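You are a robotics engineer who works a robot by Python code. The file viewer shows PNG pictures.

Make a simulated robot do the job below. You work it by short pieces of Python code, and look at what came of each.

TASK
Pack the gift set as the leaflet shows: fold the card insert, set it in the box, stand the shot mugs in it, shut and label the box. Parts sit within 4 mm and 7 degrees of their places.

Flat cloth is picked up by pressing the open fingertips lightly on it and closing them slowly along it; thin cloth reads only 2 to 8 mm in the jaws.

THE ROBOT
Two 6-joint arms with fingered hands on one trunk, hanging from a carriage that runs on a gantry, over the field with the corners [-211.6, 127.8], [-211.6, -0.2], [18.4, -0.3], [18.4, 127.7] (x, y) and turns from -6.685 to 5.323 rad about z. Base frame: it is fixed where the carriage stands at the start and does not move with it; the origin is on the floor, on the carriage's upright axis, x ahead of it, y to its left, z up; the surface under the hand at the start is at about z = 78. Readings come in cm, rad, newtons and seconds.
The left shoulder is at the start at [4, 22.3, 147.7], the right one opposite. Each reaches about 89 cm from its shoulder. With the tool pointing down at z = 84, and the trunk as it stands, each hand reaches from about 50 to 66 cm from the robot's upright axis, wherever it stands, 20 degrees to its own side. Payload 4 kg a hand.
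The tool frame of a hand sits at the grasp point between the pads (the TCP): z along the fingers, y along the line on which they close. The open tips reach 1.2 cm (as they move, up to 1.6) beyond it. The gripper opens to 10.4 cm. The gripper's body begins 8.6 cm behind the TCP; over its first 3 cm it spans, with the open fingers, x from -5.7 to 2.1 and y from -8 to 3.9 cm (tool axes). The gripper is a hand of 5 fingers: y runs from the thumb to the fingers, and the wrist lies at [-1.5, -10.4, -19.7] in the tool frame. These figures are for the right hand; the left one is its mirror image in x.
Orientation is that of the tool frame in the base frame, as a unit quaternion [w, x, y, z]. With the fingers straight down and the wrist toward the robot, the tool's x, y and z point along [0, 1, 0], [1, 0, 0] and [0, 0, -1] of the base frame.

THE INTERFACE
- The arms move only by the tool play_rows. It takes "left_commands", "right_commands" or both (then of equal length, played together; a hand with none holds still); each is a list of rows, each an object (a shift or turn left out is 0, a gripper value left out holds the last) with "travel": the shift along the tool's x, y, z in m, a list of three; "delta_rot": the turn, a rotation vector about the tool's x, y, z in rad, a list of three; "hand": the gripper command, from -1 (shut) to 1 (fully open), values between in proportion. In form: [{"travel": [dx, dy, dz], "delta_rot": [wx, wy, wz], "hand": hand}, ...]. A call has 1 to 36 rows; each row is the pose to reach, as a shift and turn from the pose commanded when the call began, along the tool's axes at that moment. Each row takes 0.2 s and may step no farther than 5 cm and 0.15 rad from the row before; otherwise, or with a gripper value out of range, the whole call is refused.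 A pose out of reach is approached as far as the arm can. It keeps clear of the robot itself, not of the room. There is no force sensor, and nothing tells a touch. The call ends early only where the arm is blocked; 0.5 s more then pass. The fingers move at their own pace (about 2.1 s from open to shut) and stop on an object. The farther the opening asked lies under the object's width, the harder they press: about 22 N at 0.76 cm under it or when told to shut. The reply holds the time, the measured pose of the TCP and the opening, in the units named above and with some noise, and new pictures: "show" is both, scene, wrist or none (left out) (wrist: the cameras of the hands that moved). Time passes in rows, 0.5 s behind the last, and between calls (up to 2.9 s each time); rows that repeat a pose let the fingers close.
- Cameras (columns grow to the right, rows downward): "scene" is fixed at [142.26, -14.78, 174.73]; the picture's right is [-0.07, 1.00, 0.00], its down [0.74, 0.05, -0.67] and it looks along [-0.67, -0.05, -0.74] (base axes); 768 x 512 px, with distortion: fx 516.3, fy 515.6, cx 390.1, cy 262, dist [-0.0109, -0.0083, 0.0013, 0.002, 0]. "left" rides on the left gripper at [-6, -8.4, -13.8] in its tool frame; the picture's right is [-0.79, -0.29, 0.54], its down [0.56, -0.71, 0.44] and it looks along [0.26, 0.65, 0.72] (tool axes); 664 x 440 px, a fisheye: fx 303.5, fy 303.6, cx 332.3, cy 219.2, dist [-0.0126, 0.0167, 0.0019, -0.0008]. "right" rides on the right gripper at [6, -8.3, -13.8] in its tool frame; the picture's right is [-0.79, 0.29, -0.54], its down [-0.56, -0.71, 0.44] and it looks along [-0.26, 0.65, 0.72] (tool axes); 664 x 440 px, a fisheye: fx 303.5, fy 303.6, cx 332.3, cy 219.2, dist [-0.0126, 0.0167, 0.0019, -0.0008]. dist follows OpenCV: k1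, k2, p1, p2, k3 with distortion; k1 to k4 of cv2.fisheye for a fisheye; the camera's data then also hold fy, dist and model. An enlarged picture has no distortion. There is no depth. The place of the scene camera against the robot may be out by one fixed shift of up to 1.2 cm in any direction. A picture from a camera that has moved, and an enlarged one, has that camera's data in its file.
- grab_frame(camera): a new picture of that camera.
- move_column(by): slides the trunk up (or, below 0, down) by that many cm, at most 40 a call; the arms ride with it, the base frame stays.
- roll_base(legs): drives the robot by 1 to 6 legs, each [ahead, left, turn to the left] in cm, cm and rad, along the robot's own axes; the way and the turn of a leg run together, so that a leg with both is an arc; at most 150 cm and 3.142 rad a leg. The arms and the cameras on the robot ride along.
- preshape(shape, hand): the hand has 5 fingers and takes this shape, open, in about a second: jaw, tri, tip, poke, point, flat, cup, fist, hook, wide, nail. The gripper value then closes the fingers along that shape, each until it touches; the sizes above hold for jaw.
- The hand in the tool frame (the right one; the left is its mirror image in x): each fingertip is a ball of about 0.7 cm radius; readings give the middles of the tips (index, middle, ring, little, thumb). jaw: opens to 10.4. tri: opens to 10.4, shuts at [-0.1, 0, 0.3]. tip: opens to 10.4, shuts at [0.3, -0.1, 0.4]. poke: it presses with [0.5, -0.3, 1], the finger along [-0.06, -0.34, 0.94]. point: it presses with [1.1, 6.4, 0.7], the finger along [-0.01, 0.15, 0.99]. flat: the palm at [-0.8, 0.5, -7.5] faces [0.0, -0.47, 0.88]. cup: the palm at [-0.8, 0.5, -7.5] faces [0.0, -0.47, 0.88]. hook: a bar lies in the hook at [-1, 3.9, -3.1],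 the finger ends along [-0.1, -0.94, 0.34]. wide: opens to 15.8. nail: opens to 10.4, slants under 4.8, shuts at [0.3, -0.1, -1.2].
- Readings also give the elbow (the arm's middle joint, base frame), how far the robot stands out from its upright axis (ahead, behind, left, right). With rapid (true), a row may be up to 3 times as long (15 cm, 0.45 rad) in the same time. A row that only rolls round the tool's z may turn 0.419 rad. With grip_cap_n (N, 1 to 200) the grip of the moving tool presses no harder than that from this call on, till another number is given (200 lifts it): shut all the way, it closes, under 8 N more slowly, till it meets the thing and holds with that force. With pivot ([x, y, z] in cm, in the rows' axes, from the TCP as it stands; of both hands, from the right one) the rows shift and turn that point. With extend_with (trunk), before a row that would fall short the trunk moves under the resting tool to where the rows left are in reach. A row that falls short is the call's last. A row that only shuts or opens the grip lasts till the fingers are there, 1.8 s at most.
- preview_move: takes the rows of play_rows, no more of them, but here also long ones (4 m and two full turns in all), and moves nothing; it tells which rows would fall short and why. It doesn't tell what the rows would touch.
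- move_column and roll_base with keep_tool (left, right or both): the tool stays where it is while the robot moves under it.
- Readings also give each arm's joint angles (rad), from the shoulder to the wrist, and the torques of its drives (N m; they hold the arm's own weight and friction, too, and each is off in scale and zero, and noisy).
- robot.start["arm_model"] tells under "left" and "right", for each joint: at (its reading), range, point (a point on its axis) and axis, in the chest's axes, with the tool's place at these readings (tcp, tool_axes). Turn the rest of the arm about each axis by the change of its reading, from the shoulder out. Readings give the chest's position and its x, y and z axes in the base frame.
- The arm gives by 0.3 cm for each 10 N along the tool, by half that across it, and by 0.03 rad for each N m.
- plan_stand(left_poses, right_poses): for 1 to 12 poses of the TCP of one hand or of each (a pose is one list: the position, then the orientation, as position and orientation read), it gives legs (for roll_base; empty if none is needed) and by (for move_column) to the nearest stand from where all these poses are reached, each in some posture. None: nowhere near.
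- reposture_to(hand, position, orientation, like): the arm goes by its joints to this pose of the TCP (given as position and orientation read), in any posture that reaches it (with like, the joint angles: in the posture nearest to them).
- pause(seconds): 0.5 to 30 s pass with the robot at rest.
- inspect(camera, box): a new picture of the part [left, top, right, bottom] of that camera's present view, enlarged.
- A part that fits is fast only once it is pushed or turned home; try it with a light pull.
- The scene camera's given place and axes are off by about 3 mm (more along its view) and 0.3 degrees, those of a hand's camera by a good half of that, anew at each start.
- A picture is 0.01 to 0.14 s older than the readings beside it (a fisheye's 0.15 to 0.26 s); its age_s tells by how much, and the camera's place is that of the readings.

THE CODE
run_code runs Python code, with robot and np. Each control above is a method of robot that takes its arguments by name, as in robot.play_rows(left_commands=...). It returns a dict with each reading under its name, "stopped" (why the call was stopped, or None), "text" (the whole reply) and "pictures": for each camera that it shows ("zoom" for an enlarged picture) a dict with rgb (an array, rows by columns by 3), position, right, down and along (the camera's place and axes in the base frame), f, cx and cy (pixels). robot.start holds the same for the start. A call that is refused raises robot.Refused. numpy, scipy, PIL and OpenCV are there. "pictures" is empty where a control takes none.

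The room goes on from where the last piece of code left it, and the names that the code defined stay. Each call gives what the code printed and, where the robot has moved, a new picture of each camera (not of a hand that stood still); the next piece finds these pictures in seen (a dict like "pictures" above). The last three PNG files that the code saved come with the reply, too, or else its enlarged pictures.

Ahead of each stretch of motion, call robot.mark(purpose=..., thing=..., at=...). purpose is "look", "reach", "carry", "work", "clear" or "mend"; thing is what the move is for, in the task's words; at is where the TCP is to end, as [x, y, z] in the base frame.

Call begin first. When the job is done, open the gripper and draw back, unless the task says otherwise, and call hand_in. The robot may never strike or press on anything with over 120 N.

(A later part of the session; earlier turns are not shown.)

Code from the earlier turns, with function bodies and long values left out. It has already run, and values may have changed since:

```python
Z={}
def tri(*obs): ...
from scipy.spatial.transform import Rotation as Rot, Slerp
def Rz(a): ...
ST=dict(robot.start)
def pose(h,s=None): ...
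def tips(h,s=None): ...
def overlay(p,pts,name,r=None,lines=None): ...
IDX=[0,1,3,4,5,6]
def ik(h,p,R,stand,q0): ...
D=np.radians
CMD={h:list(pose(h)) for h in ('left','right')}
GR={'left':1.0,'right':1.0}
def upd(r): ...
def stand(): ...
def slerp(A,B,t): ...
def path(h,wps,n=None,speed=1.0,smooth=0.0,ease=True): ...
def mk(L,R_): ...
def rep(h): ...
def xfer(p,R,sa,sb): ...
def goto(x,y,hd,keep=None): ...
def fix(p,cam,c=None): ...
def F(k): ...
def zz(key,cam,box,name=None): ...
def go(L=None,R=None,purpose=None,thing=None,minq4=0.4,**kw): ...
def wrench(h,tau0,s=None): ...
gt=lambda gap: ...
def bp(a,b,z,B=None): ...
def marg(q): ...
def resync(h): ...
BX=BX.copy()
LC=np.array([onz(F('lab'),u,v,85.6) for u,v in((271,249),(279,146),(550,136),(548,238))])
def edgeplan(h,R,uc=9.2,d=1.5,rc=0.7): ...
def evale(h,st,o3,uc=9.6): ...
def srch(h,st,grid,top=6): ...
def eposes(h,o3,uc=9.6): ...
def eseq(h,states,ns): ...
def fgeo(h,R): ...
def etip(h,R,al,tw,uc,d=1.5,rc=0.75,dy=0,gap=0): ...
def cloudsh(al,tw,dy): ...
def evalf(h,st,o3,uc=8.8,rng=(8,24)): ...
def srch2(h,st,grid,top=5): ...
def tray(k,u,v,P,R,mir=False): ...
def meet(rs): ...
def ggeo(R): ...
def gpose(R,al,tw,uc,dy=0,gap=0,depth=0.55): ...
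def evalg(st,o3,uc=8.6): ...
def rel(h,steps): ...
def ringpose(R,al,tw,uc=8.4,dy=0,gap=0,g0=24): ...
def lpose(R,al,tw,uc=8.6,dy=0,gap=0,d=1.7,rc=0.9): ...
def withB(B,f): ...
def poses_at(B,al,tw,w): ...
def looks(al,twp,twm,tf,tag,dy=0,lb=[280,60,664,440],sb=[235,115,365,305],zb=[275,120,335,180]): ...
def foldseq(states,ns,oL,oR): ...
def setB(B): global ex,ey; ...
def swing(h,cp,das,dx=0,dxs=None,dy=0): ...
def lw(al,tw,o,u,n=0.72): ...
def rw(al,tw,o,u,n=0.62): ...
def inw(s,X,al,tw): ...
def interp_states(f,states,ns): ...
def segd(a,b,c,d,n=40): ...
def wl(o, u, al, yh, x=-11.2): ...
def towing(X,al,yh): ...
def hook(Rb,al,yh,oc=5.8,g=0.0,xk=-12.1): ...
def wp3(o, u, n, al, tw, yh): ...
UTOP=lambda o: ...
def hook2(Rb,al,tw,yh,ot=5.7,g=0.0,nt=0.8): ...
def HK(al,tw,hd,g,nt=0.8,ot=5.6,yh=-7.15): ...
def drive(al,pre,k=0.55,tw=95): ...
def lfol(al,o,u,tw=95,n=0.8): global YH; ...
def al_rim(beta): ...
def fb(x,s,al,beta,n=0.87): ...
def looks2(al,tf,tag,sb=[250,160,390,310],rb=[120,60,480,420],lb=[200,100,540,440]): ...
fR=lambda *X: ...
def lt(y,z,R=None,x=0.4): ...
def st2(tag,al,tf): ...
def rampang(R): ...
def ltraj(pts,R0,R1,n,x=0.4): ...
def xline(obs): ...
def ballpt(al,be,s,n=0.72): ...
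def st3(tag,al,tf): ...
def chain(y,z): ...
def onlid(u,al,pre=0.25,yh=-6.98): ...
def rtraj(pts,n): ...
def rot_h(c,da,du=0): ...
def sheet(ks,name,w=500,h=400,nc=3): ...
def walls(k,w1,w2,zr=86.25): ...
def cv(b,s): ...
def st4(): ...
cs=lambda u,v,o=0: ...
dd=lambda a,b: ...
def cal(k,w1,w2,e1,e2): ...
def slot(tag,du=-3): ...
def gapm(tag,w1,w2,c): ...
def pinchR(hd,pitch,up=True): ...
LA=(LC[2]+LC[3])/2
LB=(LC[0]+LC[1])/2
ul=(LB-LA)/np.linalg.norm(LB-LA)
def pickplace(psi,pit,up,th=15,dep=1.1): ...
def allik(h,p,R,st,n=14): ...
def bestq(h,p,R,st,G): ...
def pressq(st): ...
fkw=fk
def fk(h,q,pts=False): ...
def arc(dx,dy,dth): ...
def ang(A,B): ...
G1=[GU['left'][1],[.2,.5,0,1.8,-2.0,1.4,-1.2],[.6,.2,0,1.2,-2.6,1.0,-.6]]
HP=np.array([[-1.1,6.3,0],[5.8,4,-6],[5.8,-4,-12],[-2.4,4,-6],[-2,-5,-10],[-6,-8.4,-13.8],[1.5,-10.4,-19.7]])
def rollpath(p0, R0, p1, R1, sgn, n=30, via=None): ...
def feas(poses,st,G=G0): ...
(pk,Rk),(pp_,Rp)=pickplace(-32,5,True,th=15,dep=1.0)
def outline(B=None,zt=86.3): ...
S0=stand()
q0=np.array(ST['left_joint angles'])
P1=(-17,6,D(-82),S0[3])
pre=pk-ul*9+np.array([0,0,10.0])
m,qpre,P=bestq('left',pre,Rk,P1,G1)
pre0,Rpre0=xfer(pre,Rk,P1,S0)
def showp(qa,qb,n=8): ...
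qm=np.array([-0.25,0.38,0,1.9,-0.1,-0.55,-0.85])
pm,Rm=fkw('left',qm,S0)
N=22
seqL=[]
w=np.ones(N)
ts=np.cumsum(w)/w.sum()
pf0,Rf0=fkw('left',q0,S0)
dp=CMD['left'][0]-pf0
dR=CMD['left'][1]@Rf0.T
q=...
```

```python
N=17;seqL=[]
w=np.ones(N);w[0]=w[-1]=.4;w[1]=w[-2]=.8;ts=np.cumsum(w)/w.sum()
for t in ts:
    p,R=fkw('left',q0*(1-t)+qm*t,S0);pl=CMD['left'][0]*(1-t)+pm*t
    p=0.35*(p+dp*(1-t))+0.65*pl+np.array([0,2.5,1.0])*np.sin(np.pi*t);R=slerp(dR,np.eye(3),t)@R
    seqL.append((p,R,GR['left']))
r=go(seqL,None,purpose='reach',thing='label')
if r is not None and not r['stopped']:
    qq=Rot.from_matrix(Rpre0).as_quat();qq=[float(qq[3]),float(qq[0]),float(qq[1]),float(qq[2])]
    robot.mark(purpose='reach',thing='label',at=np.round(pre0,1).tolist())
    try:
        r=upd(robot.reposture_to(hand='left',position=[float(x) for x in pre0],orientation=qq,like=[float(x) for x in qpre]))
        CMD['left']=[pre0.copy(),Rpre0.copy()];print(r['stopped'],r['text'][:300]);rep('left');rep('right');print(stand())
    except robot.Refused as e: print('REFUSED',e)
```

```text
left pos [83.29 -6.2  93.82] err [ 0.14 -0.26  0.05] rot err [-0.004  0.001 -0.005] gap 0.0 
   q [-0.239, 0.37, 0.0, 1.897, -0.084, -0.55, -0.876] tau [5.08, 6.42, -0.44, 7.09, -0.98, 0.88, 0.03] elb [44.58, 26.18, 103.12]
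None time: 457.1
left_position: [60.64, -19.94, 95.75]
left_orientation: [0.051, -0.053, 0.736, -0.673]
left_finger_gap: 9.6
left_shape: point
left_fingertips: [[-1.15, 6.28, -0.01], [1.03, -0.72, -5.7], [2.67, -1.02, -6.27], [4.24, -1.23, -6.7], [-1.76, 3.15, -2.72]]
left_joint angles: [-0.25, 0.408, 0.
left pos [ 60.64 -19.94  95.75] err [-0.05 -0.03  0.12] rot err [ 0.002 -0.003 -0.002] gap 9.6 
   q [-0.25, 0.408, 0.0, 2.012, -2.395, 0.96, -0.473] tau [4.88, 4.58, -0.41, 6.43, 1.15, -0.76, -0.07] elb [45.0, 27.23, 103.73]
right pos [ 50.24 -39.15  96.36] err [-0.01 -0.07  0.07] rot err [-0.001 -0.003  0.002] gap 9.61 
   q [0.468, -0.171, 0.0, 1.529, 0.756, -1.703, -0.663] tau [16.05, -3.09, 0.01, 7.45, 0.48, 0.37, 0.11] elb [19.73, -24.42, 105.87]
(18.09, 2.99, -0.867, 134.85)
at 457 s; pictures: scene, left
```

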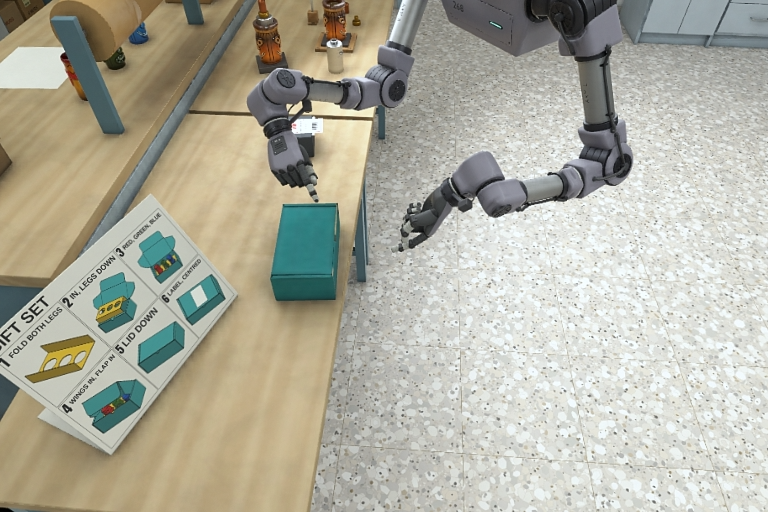

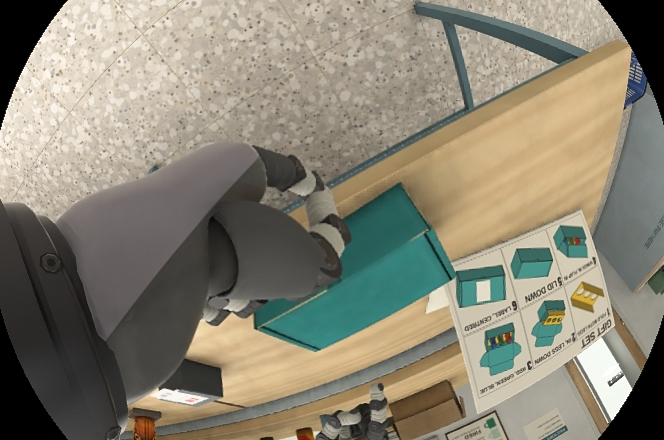

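```python
robot.mark(purpose='reach',thing='label',at=np.round(pre0,1).tolist())
r=upd(robot.preshape(shape='tri',hand='left'));GR['left']=1.0
print(ST['left_fingertips'],ST['left_finger_gap']);rep('left');resync('left')
S0=stand()
d=Rz(-S0[2])@[P1[0]-S0[0],P1[1]-S0[1],0];leg=arc(d[0],d[1],P1[2]-S0[2]);print(leg)
def along(S,leg,t):
    a=leg[2]*t;V=np.array([[np.sin(a),-(1-np.cos(a))],[1-np.cos(a),np.sin(a)]])/leg[2];v=Rz(S[2])[:2,:2]@V@leg[:2]
    return (S[0]+v[0],S[1]+v[1],S[2]+a,S[3])
for t in np.linspace(0,1,6):
    s=along(S0,leg,t);print(np.round(s,2),xfer(tips('left')[0],np.eye(3),S0,s)[0].round(1),xfer(tips('right')[0],np.eye(3),S0,s)[0].round(1),xfer(ST['right_elbow'],np.eye(3),S0,s)[0].round(1))
```

```text
[[-1.18, 5.64, 0.21], [0.93, 5.38, 0.41], [2.61, -0.76, -5.62], [4.22, -1.06, -6.33], [-0.12, -5.36, 0.32]] 9.27
left pos [ 60.65 -19.9   95.73] err [-0.04  0.01  0.1 ] rot err [ 0.002 -0.002 -0.004] gap 9.27 
   q [-0.25, 0.408, 0.0, 2.012, -2.393, 0.958, -0.473] tau [4.38, 4.82, -0.38, 6.58, 1.2, -0.79, -0.09] elb [45.0, 27.23, 103.73]
left shift [-0.04 -0.06 -0.04] vs meas [-0.    0.07  0.14]
[-17.329201385719028, -31.199920275900467, -0.5641699866353502]
[ 18.09   3.    -0.87 134.85] [ 61.8 -19.4  90.1] [ 56.  -37.1  98. ] [ 19.7 -24.4 105.9]
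[ 11.03   2.    -0.98 134.85] [ 51.9 -25.2  90.1] [ 44.2 -42.1  98. ] [  9.6 -25.4 105.9]
[  3.89   1.81  -1.09 134.85] [ 41.5 -29.8  90.1] [ 31.9 -45.7  98. ] [ -0.6 -25.3 105.9]
[ -3.21   2.41  -1.21 134.85] [ 30.6 -33.3  90.1] [ 19.2 -48.   98. ] [-10.8 -24.  105.9]
[-10.21   3.82  -1.32 134.85] [ 19.3 -35.4  90.1] [  6.4 -48.8  98. ] [-20.7 -21.6 105.9]
[-17.     6.    -1.43 134.85] [  7.9 -36.3  90.1] [ -6.4 -48.1  98. ] [-30.3 -18.  105.9]
at 458 s; pictures: scene
```

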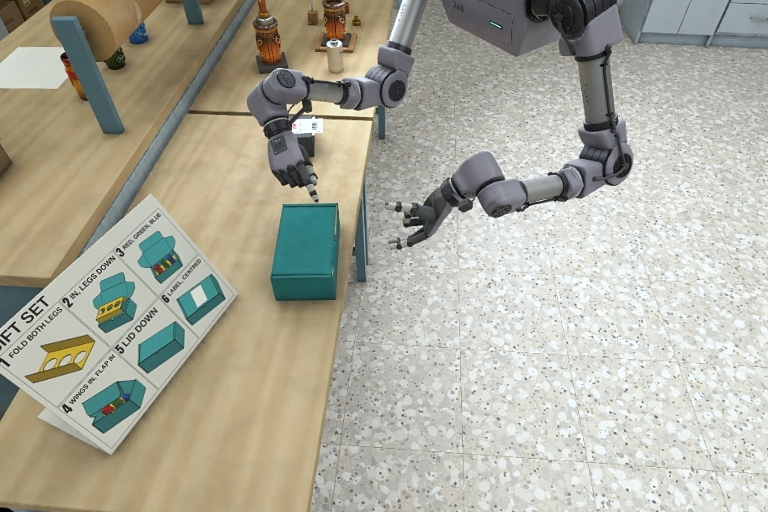

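```python
robot.mark(purpose='reach',thing='label',at=np.round(pre,1).tolist())
r=goto(P1[0],P1[1],-82);resync('left');resync('right')
def lablines(C=None):
    C=LC if C is None else C;return [list(C)+[C[0]]]
def boxat(cam,X,half):
    p=fix(robot.grab_frame(camera=cam)['pictures'][cam],cam);Xc=np.array(X,float)-p['position'];x,y,z=Xc@p['right'],Xc@p['down'],Xc@p['along']
    if cam=='scene': u,v=p['cx']+p['f']*x/z,p['cy']+p['f']*y/z
    else:
        th=np.arctan2(np.hypot(x,y),z);rr=p['f']*th*(1-0.0126*th**2+0.0167*th**4);u,v=p['cx']+rr*x/np.hypot(x,y),p['cy']+rr*y/np.hypot(x,y)
    H,W=p['rgb'].shape[:2];u=np.clip(u,half,W-half);v=np.clip(v,min(half,H/2),max(H-half,H/2))
    return [int(u-half),int(max(0,v-half)),int(u+half),int(min(H,v+half))]
c0=(LA+LB)/2
for i,(cam,hf) in enumerate((('scene',24),('right',70),('left',80))):
    k='d0'+cam[0];zz(k,cam,boxat(cam,c0,hf));overlay(F(k),[],'o%d.png'%(i+1),lines=lablines())
```

```text
stand [-16.85    5.69   -1.429 135.03 ] None
left pos [  6.9  -36.29  95.6 ] err [-0.03  0.13  0.01] rot err [-0.    -0.002 -0.001] gap 9.54 
   q [-0.25, 0.408, 0.0, 2.012, -2.395, 0.958, -0.473] tau [5.02, 5.04, -0.52, 6.39, 1.26, -0.77, -0.13] elb [18.76, 12.07, 103.48]
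right pos [-12.26 -46.94  96.42] err [-0.2   0.12  0.13] rot err [-0.004 -0.003 -0.001] gap 9.61 
   q [0.468, -0.173, 0.0, 1.531, 0.756, -1.703, -0.663] tau [16.35, -3.27, 0.15, 7.19, 0.34, 0.28, 0.06] elb [-29.97, -18.35, 105.96]
left shift [-0.09  0.13  0.02] vs meas [ 0.07 -0.   -0.01]
right shift [-0.15  0.12  0.09] vs meas [-0.05 -0.01  0.04]
at 462 s; pictures: scene, right, left, o1.png, o2.png, o3.png
```

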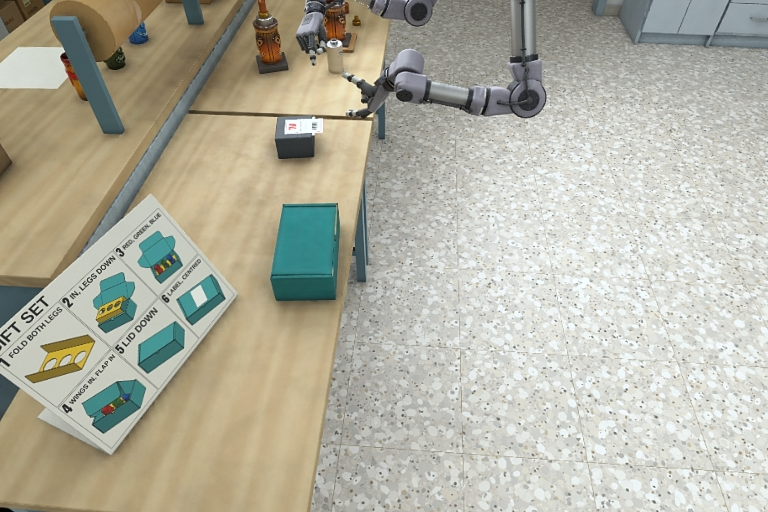

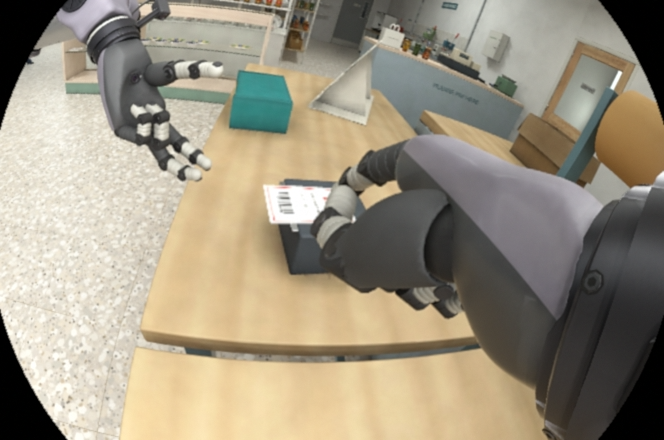

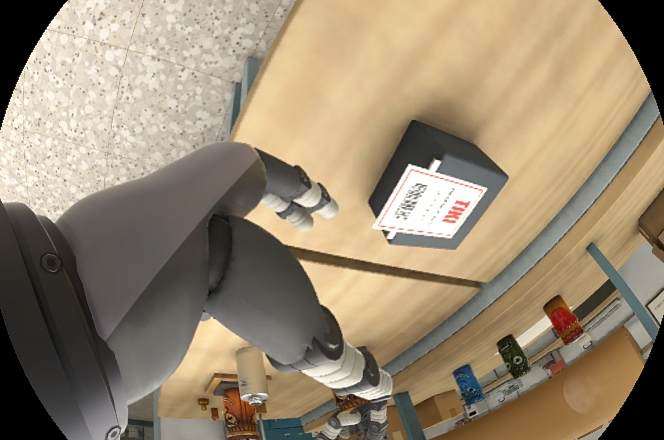

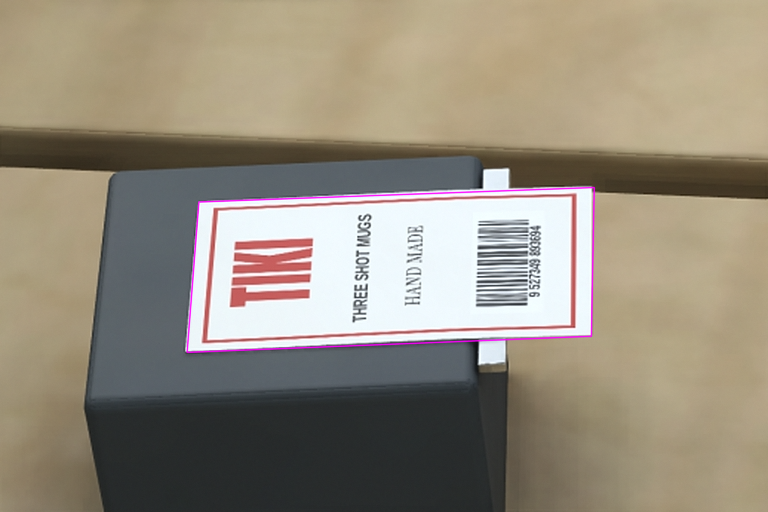

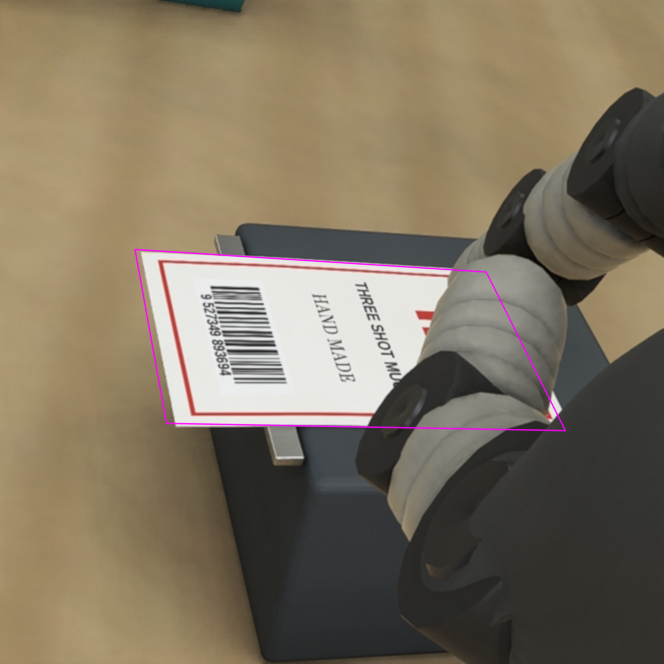

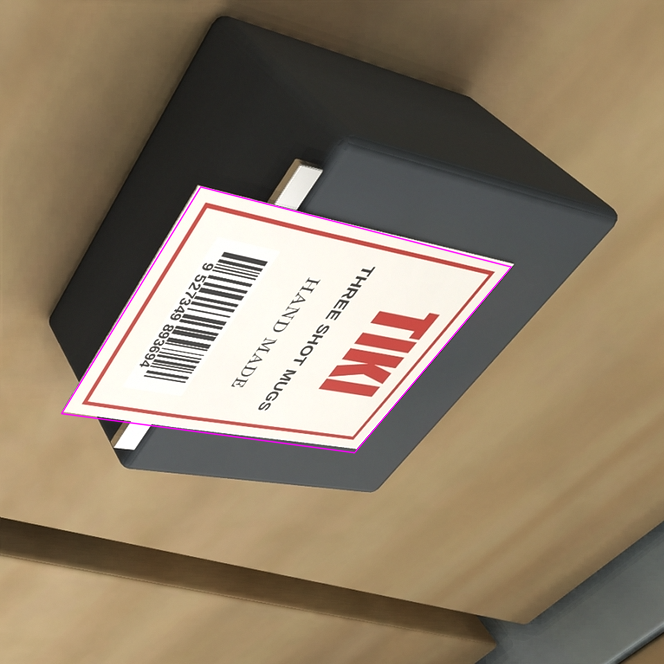

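```python
(pk,Rk),(pp_,Rp)=pickplace(-32,5,True,th=15,dep=1.1)
g3=gt(3.0)
pA=CMD['left'][0]*0.7+0.3*(pk-ul*5.5)+[0,0,-1.0]
L=path('left',[(pA,Rk,g3),(pk-ul*5.0+[0,0,0.8],Rk,g3),(pk-ul*2.5,Rk,g3),(pk,Rk,g3)],n=14,smooth=0.6)
L=[(p,R,g3) for p,R,g in L]
for p,R,g in L: print(p.round(1),round(g,2))
r=go(L,None,purpose='reach',thing='label',grip_cap_n=12)
print(ST['left_fingertips']);print(tips('left').round(2))
for i,(cam,hf) in enumerate((('scene',16),('right',50),('left',60))):
    k='d1'+cam[0];zz(k,cam,boxat(cam,LA,hf));overlay(F(k),tips('left')[[0,1,4]],'o%d.png'%(i+1),r=0.7,lines=lablines())
```

```text
[  6.8 -36.3  95.4] -0.42
[  6.8 -36.4  95.1] -0.42
[  6.9 -36.6  94.6] -0.42
[  6.9 -36.7  94.1] -0.42
[  6.9 -36.8  93.6] -0.42
[  6.9 -36.9  93.1] -0.42
[  6.9 -37.1  92.6] -0.42
[  6.9 -37.2  92.1] -0.42
[  7.  -37.6  91.2] -0.42
[  7.1 -38.7  89.1] -0.42
[  7.3 -40.3  87. ] -0.42
[  7.7 -42.4  85.9] -0.42
[  7.9 -44.3  85.6] -0.42
[  8.1 -45.2  85.6] -0.42
left pos [  8.03 -45.11  85.63] err [-0.02  0.05 -0.  ] rot err [ 0.001 -0.001 -0.   ] gap 2.8 
   q [-0.012, 0.216, 0.0, 1.445, -2.306, 0.791, -0.883] tau [8.08, 2.82, -0.34, 7.1, 1.12, -0.59, -0.05] elb [13.34, 3.8, 101.17]
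[[-0.68, 2.22, 0.34], [0.98, 2.21, 0.38], [2.67, -0.7, -5.51], [4.16, -0.97, -6.06], [0.04, -2.35, 0.31]]
[[  8.6  -45.52  83.39]
 [  7.06 -44.88  83.39]
 [  7.77 -39.07  86.81]
 [  6.62 -37.99  87.13]
 [  7.79 -45.57  87.94]]
at 468 s; pictures: scene, left, o1.png, o2.png, o3.png
```

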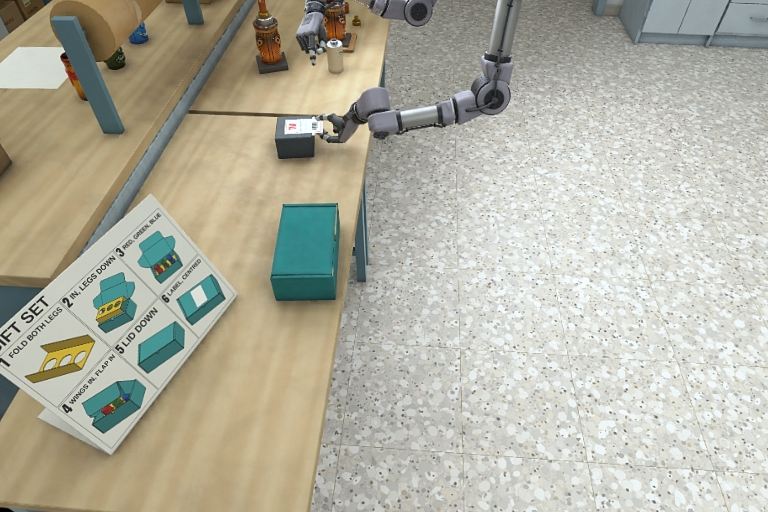

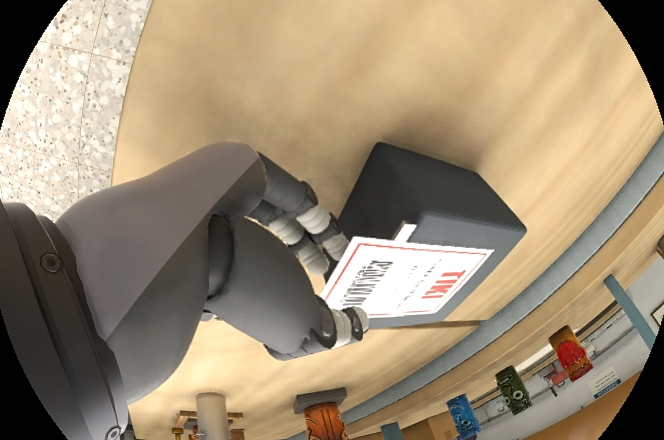

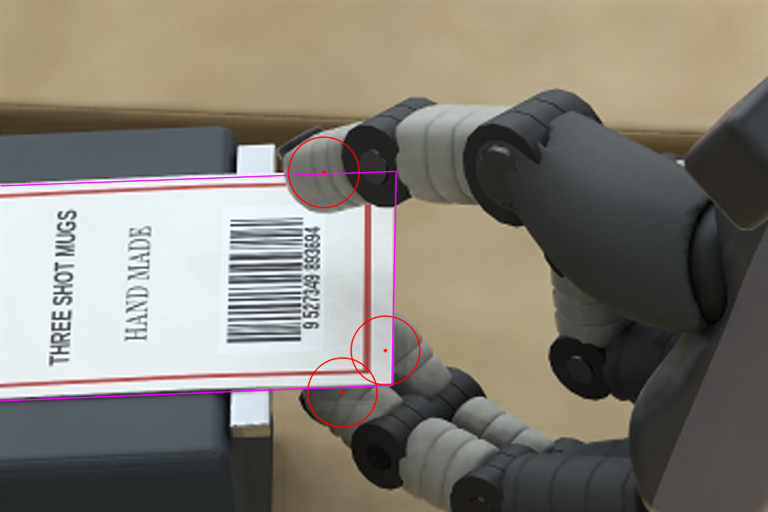

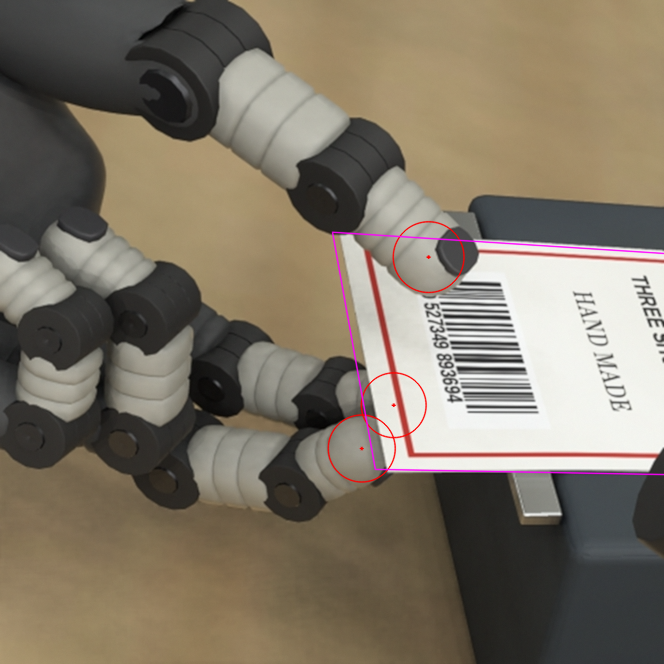

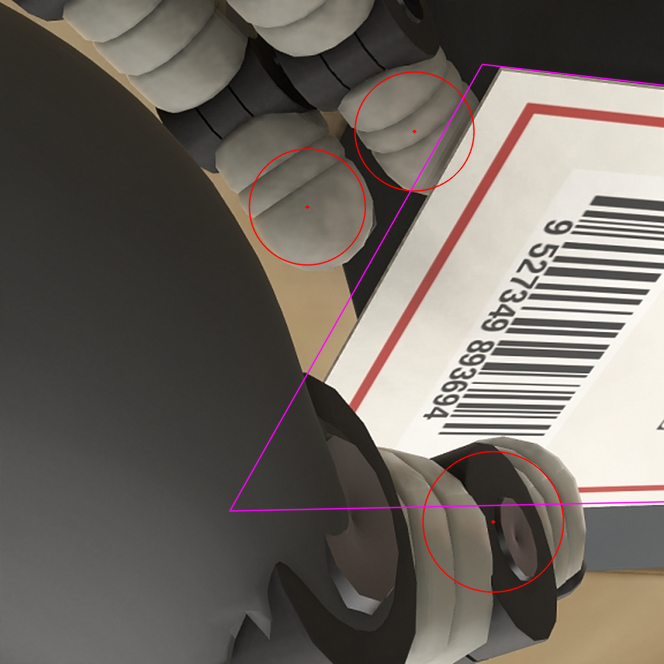

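```python
print('LC3',LC[3],tri((F('d0l'),199,185),(F('d1l'),501,69)),tri((F('d1r'),340,234),(F('d1l'),501,69)),tri((F('d1s'),393,385),(F('d1l'),501,69)),tri((F('d1s'),393,385),(F('d1r'),340,234)))
print('LC2',LC[2],tri((F('d0l'),63,413),(F('d1r'),385,470)),tri((F('d1s'),397,172),(F('d1r'),385,470)))
zz('d2l','left',boxat('left',LC[3]*0.6+LC[0]*0.4,70));overlay(F('d2l'),[],'o1.png',lines=lablines())
```

```text
LC3 [ 11.52120165 -43.82979795  85.6       ] (array([ 11.48, -44.01,  85.48]), [0.11, 0.11]) (array([ 11.52, -44.03,  85.6 ]), [0.03, 0.03]) (array([ 11.76, -43.78,  85.83]), [0.07, 0.07]) (array([ 11.48, -43.91,  85.58]), [0.1, 0.1])
LC2 [  3.98744912 -44.94272402  85.6       ] (array([  3.98, -45.09,  85.56]), [0.05, 0.05]) (array([  3.97, -45.03,  85.58]), [0.11, 0.11])
at 468 s; pictures: o1.png
```

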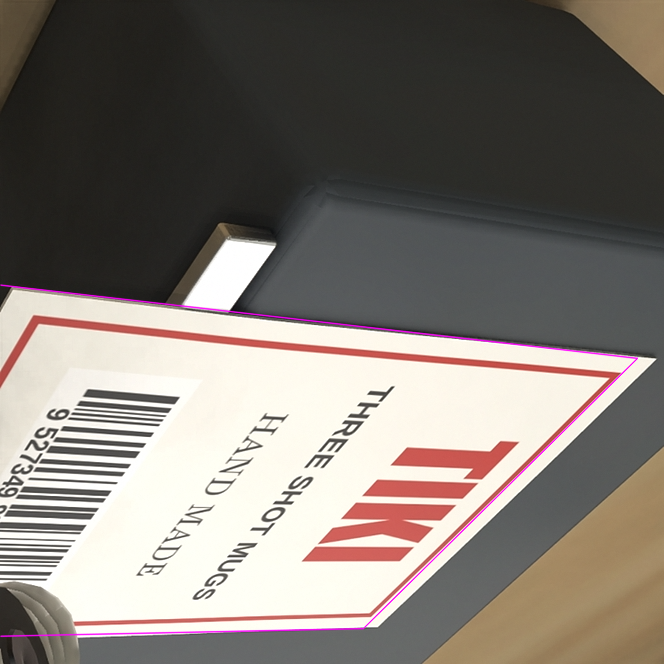

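```python
sh=ul*0.15+[0,0,-0.03];LC=LC+sh;LA=LA+sh;LB=LB+sh
pg=pk+ul*0.3+[0,0,-0.05]
tauP=np.array(ST['left_joint torques'])
r=go([(pg,Rk,gt(2.2)),(pg,Rk,-1),(pg,Rk,-1)],None,purpose='reach',thing='label',grip_cap_n=12)
print(ST['left_fingertips']);print(tips('left').round(2));print(wrench('left',tauP))
for i,(cam,hf) in enumerate((('scene',20),('right',50),('left',90))):
    k='d3'+cam[0];zz(k,cam,boxat(cam,LA+ul*3,hf));overlay(F(k),tips('left')[[0,1,4]],'o%d.png'%(i+1),r=0.7,lines=lablines())
```

```text
left pos [  8.14 -45.44  85.55] err [ 0.04  0.01 -0.03] rot err [ 0.002 -0.002  0.001] gap 0.0 
   q [-0.003, 0.213, 0.0, 1.433, -2.309, 0.789, -0.885] tau [8.65, 2.76, -0.43, 7.2, 1.23, -0.62, -0.08] elb [13.56, 3.3, 101.22]
[[-0.56, 0.28, 0.35], [1.01, 0.41, 0.3], [2.57, -0.68, -5.93], [4.18, -1.05, -6.5], [-0.02, -0.67, 0.19]]
[[  8.52 -45.96  85.24]
 [  7.11 -45.27  85.11]
 [  8.14 -39.05  86.76]
 [  6.88 -37.92  87.17]
 [  8.06 -45.68  86.2 ]]
[-0.2  -0.85  0.09  0.02  0.01 -0.05]
at 470 s; pictures: scene, left, o1.png, o2.png, o3.png
```

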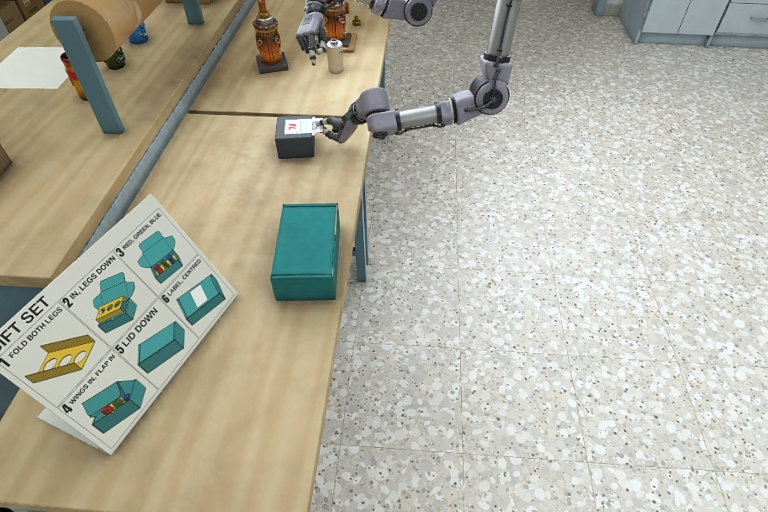

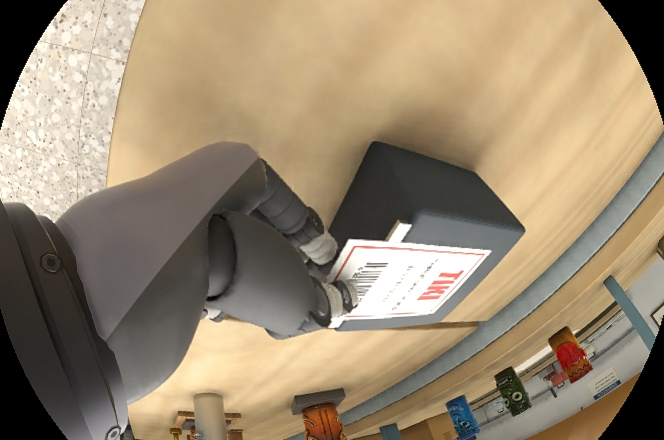

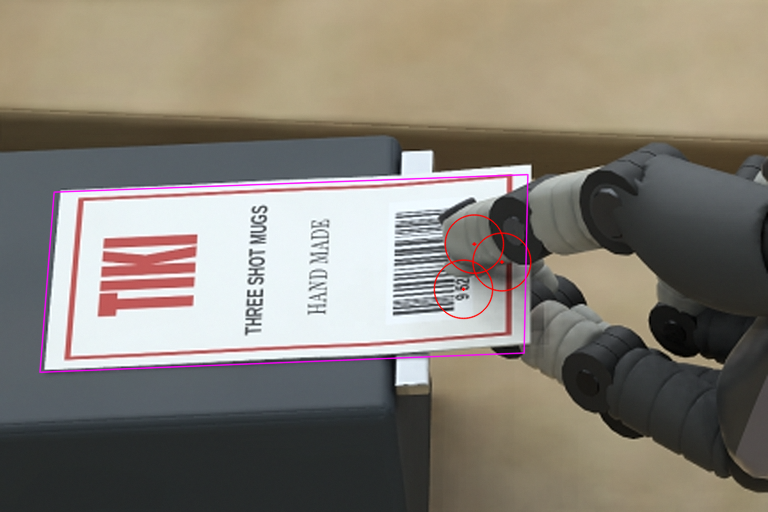

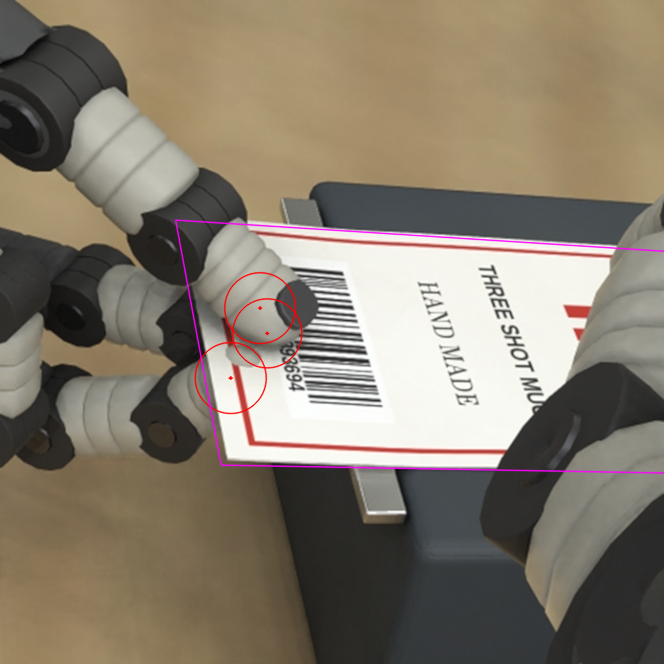

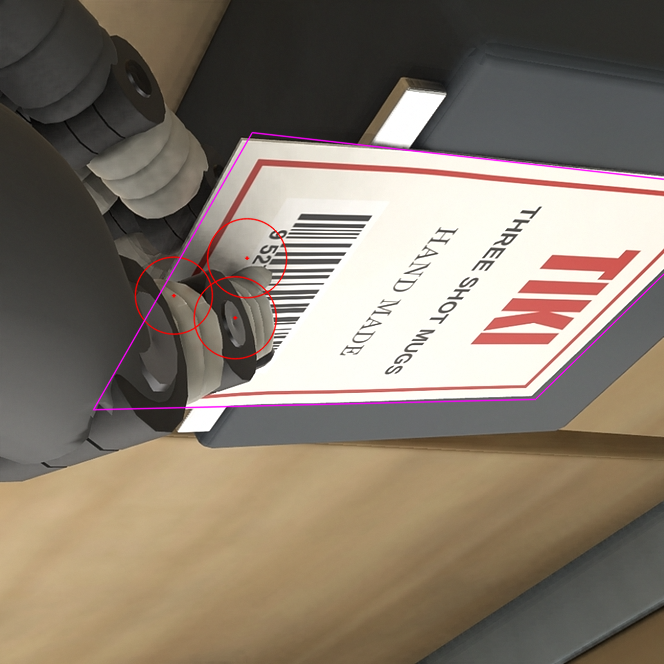

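```python
tauP=np.array(ST['left_joint torques'])
L=path('left',[(pg-ul*2.0+[0,0,1.4],Rk,-1)],n=6)
r=go(L,None,purpose='carry',thing='label')
print(ST['left_fingertips']);print(wrench('left',tauP))
dl=CMD['left'][0]-pg
for i,(cam,hf) in enumerate((('scene',22),('right',60),('left',100))):
    k='d4'+cam[0];zz(k,cam,boxat(cam,LA+ul*3+dl,hf));overlay(F(k),[],'o%d.png'%(i+1),r=0.7,lines=lablines(LC+dl))
```

```text
left pos [  7.66 -43.42  86.95] err [-0.15  0.05 -0.03] rot err [ 0.    -0.002  0.001] gap 0.0 
   q [-0.063, 0.237, 0.0, 1.546, -2.33, 0.819, -0.819] tau [7.95, 3.77, -0.46, 6.64, 1.31, -0.67, -0.14] elb [13.6, 5.24, 101.38]
[[-0.56, 0.28, 0.35], [0.98, 0.3, 0.29], [2.64, -0.5, -6.59], [4.29, -0.78, -7.16], [0.0, -0.69, 0.23]]
[ 1.81  1.72 -0.06 -0.1   0.01 -0.1 ]
at 471 s; pictures: scene, left, o1.png, o2.png, o3.png
```

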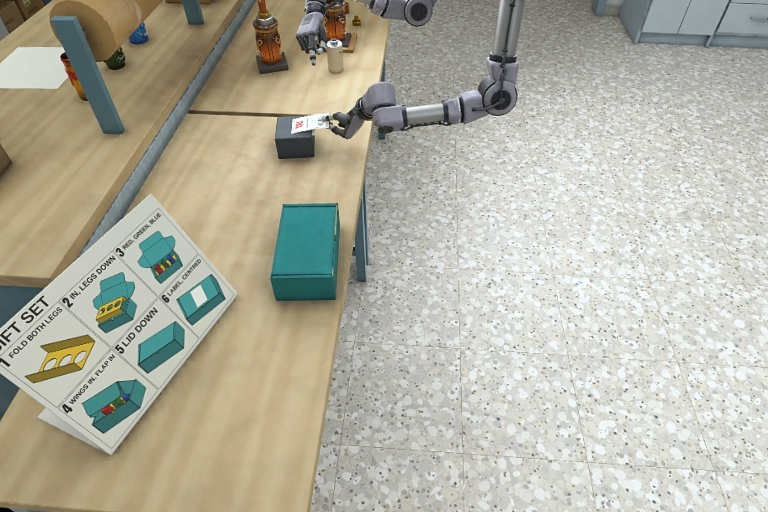

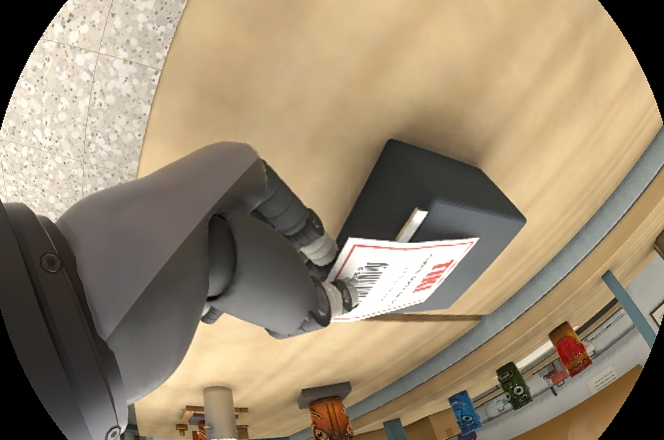

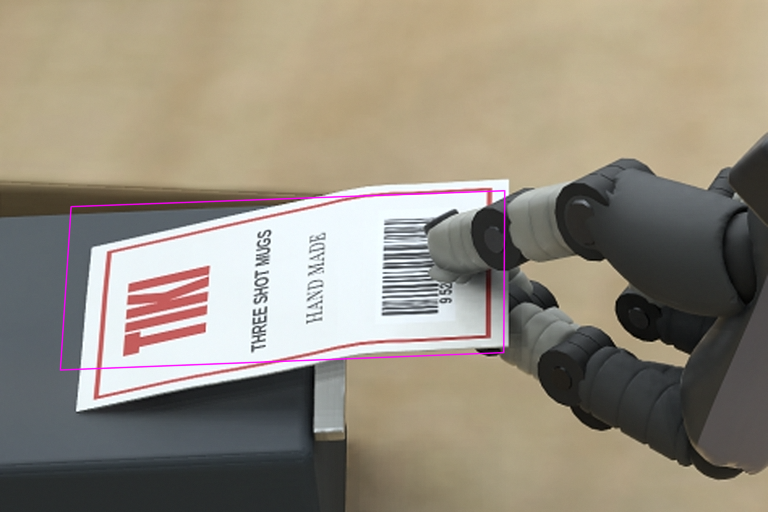

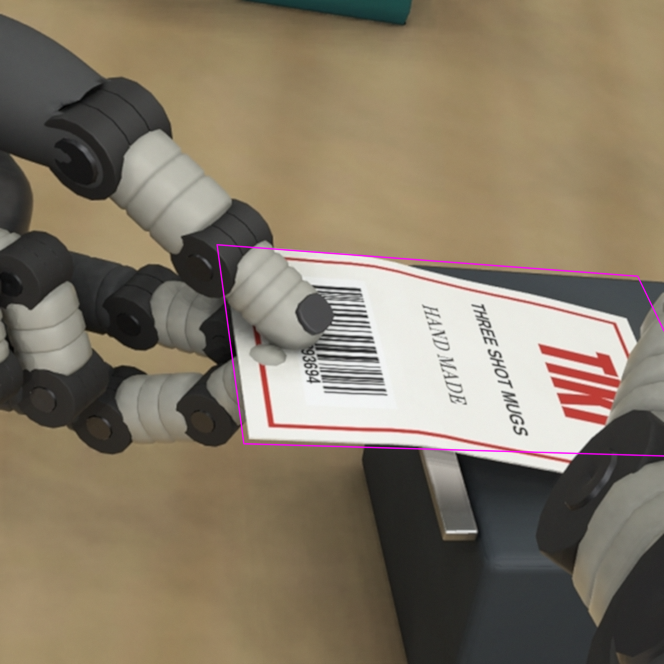

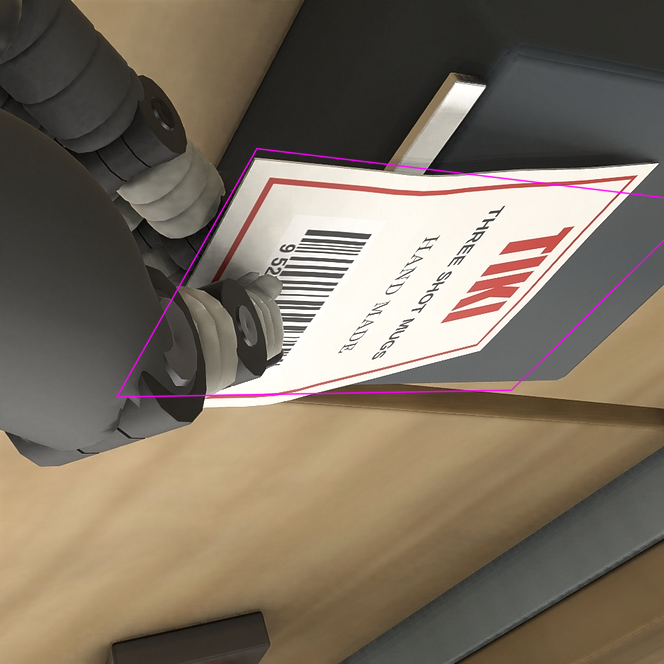

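```python
pc_=pg-ul*7.5+[0,0,10.0]
L=path('left',[(pg-ul*4.0+[0,0,5.5],Rk,-1),(pc_,Rk,-1)],n=9,smooth=0.5)
r=go(L,None,purpose='carry',thing='label')
print(ST['left_fingertips'])
dl=CMD['left'][0]-pg
for i,(cam,hf) in enumerate((('scene',22),('right',70),('left',100))):
    k='d5'+cam[0];zz(k,cam,boxat(cam,LA+ul*4+dl-[0,0,1],hf));overlay(F(k),[],'o%d.png'%(i+1),r=0.7,lines=lablines(LC+dl))
```

```text
left pos [  6.91 -38.06  95.49] err [-0.11 -0.03 -0.09] rot err [ 0.    -0.002  0.001] gap 0.0 
   q [-0.199, 0.384, 0.0, 1.969, -2.396, 0.981, -0.494] tau [5.08, 4.92, -0.4, 6.65, 1.26, -0.86, -0.11] elb [18.06, 10.19, 102.94]
[[-0.56, 0.28, 0.35], [0.94, 0.44, 0.31], [2.64, -0.5, -6.59], [4.29, -0.78, -7.16], [0.0, -0.69, 0.23]]
at 473 s; pictures: scene, left, o1.png, o2.png, o3.png
```

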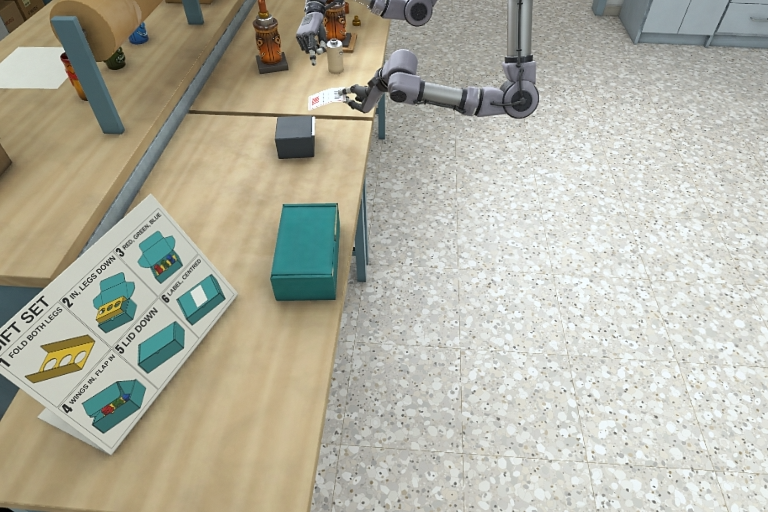

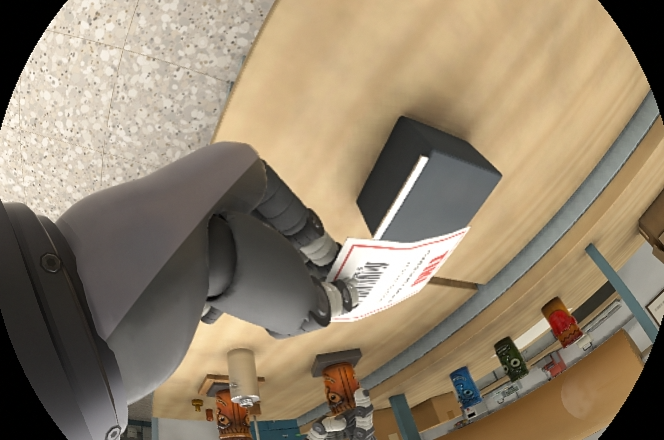

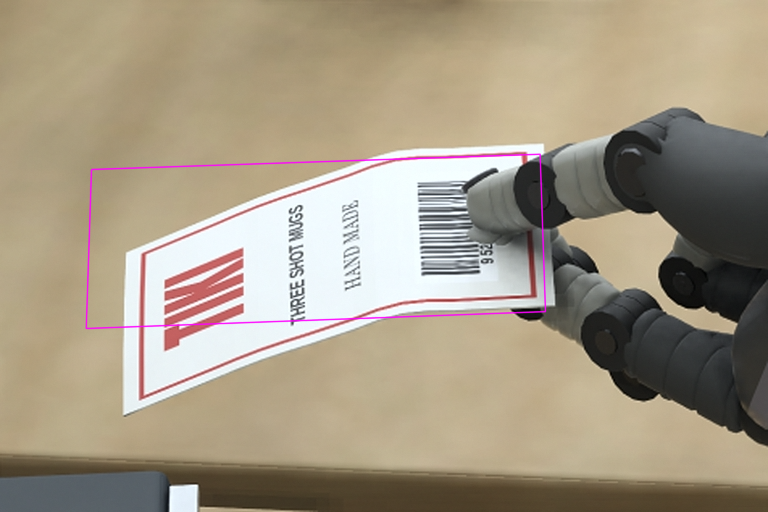

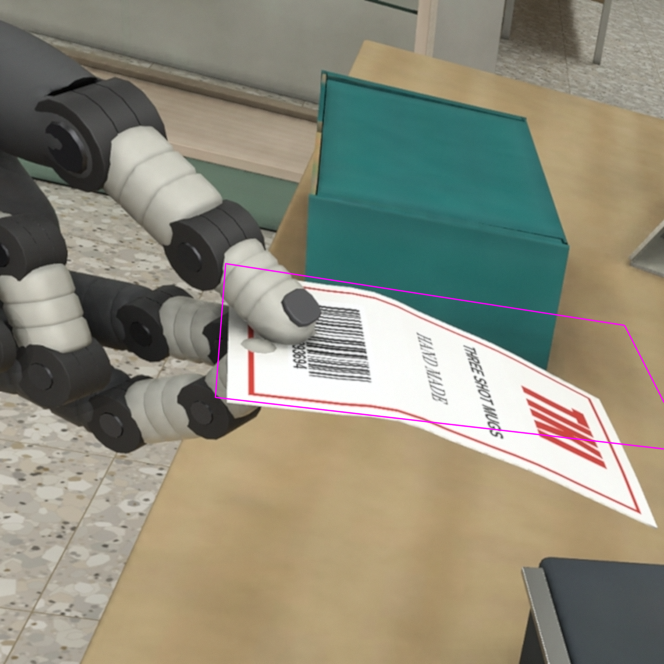

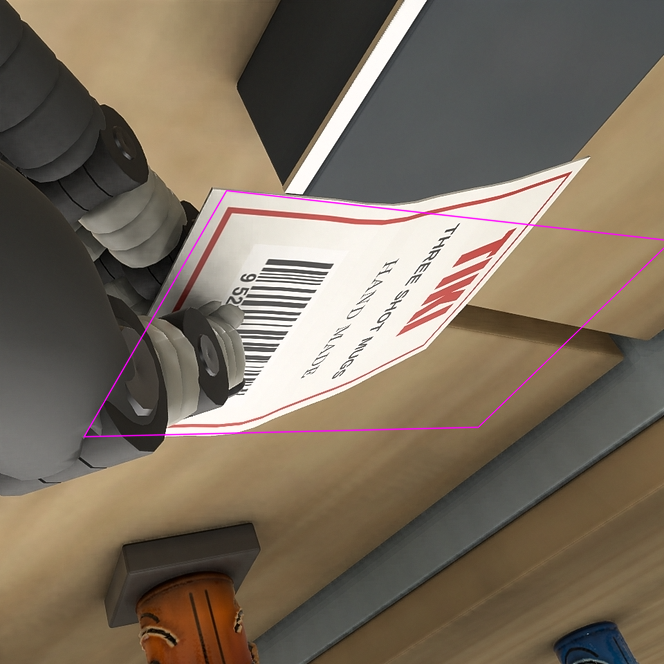

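```python
obs={'far+':[('d5s',123,416),('d5r',598,398),('d5l',590,157)],'far-':[('d5s',127,252),('d5r',657,527),('d5l',421,352)],
'near+':[('d5s',555,307),('d5l',212,189)],'near-':[('d5s',543,144),('d5r',216,396)],
'h1+':[('d5s',403,313),('d5r',385,291),('d5l',390,206)],'h1-':[('d5s',395,151),('d5r',400,420),('d5l',245,432)]}
pl_,Rl_=pose('left');LT={};LW={}
for k,o in obs.items():
    X,e=tri(*[(F(a),u,v) for a,u,v in o]);LW[k]=X;LT[k]=Rl_.T@(X-pl_);print(k,X,e,'tool',LT[k].round(2))
    if len(o)==3: print('    hands only',tri(*[(F(a),u,v) for a,u,v in o[1:]]))
for s in'+-':
    a,b,c=LW['near'+s],LW['h1'+s],LW['far'+s]
    for u in(b-a,c-b): print(s,np.linalg.norm(u).round(2),'hd',np.degrees(np.arctan2(u[1],u[0])).round(1),'pitch',np.degrees(np.arcsin(-u[2]/np.linalg.norm(u))).round(1))
for k in('near','h1','far'):
    u=LW[k+'+']-LW[k+'-'];print(k,np.linalg.norm(u).round(2),'hd',np.degrees(np.arctan2(u[1],u[0])).round(1),'roll',np.degrees(np.arcsin(u[2]/np.linalg.norm(u))).round(1))
```

```text
far+ [ 12.03 -47.33  93.04] [0.16, 0.16, 0.08] tool [-8.41  1.89  6.62]
    hands only (array([ 12.08, -47.46,  92.98]), [0.05, 0.05])
far- [  4.4  -48.55  93.16] [0.14, 0.17, 0.06] tool [-1.91  1.39 10.78]
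    hands only (array([  4.4 , -48.65,  93.14]), [0.1, 0.1])
near+ [ 10.44 -36.28  95.64] [0.04, 0.04] tool [-2.52  0.12 -3.05]
near- [  2.71 -37.67  95.71] [0.07, 0.07] tool [ 4.   -0.34  1.31]
h1+ [ 10.81 -40.35  95.46] [0.29, 0.4, 0.19] tool [-4.49 -0.01  0.53]
    hands only (array([ 10.84, -40.55,  95.38]), [0.26, 0.26])
h1- [  3.43 -41.58  95.62] [0.26, 0.14, 0.15] tool [ 1.77 -0.54  4.59]
    hands only (array([  3.49, -41.71,  95.54]), [0.01, 0.01])
+ 4.09 hd -84.8 pitch 2.5
+ 7.49 hd -80.1 pitch 18.9
- 3.98 hd -79.6 pitch 1.3
- 7.45 hd -82.1 pitch 19.3
near 7.85 hd 10.2 roll -0.5
h1 7.48 hd 9.5 roll -1.2
far 7.73 hd 9.1 roll -0.9
at 473 s; pictures: none, as the robot has not moved
```

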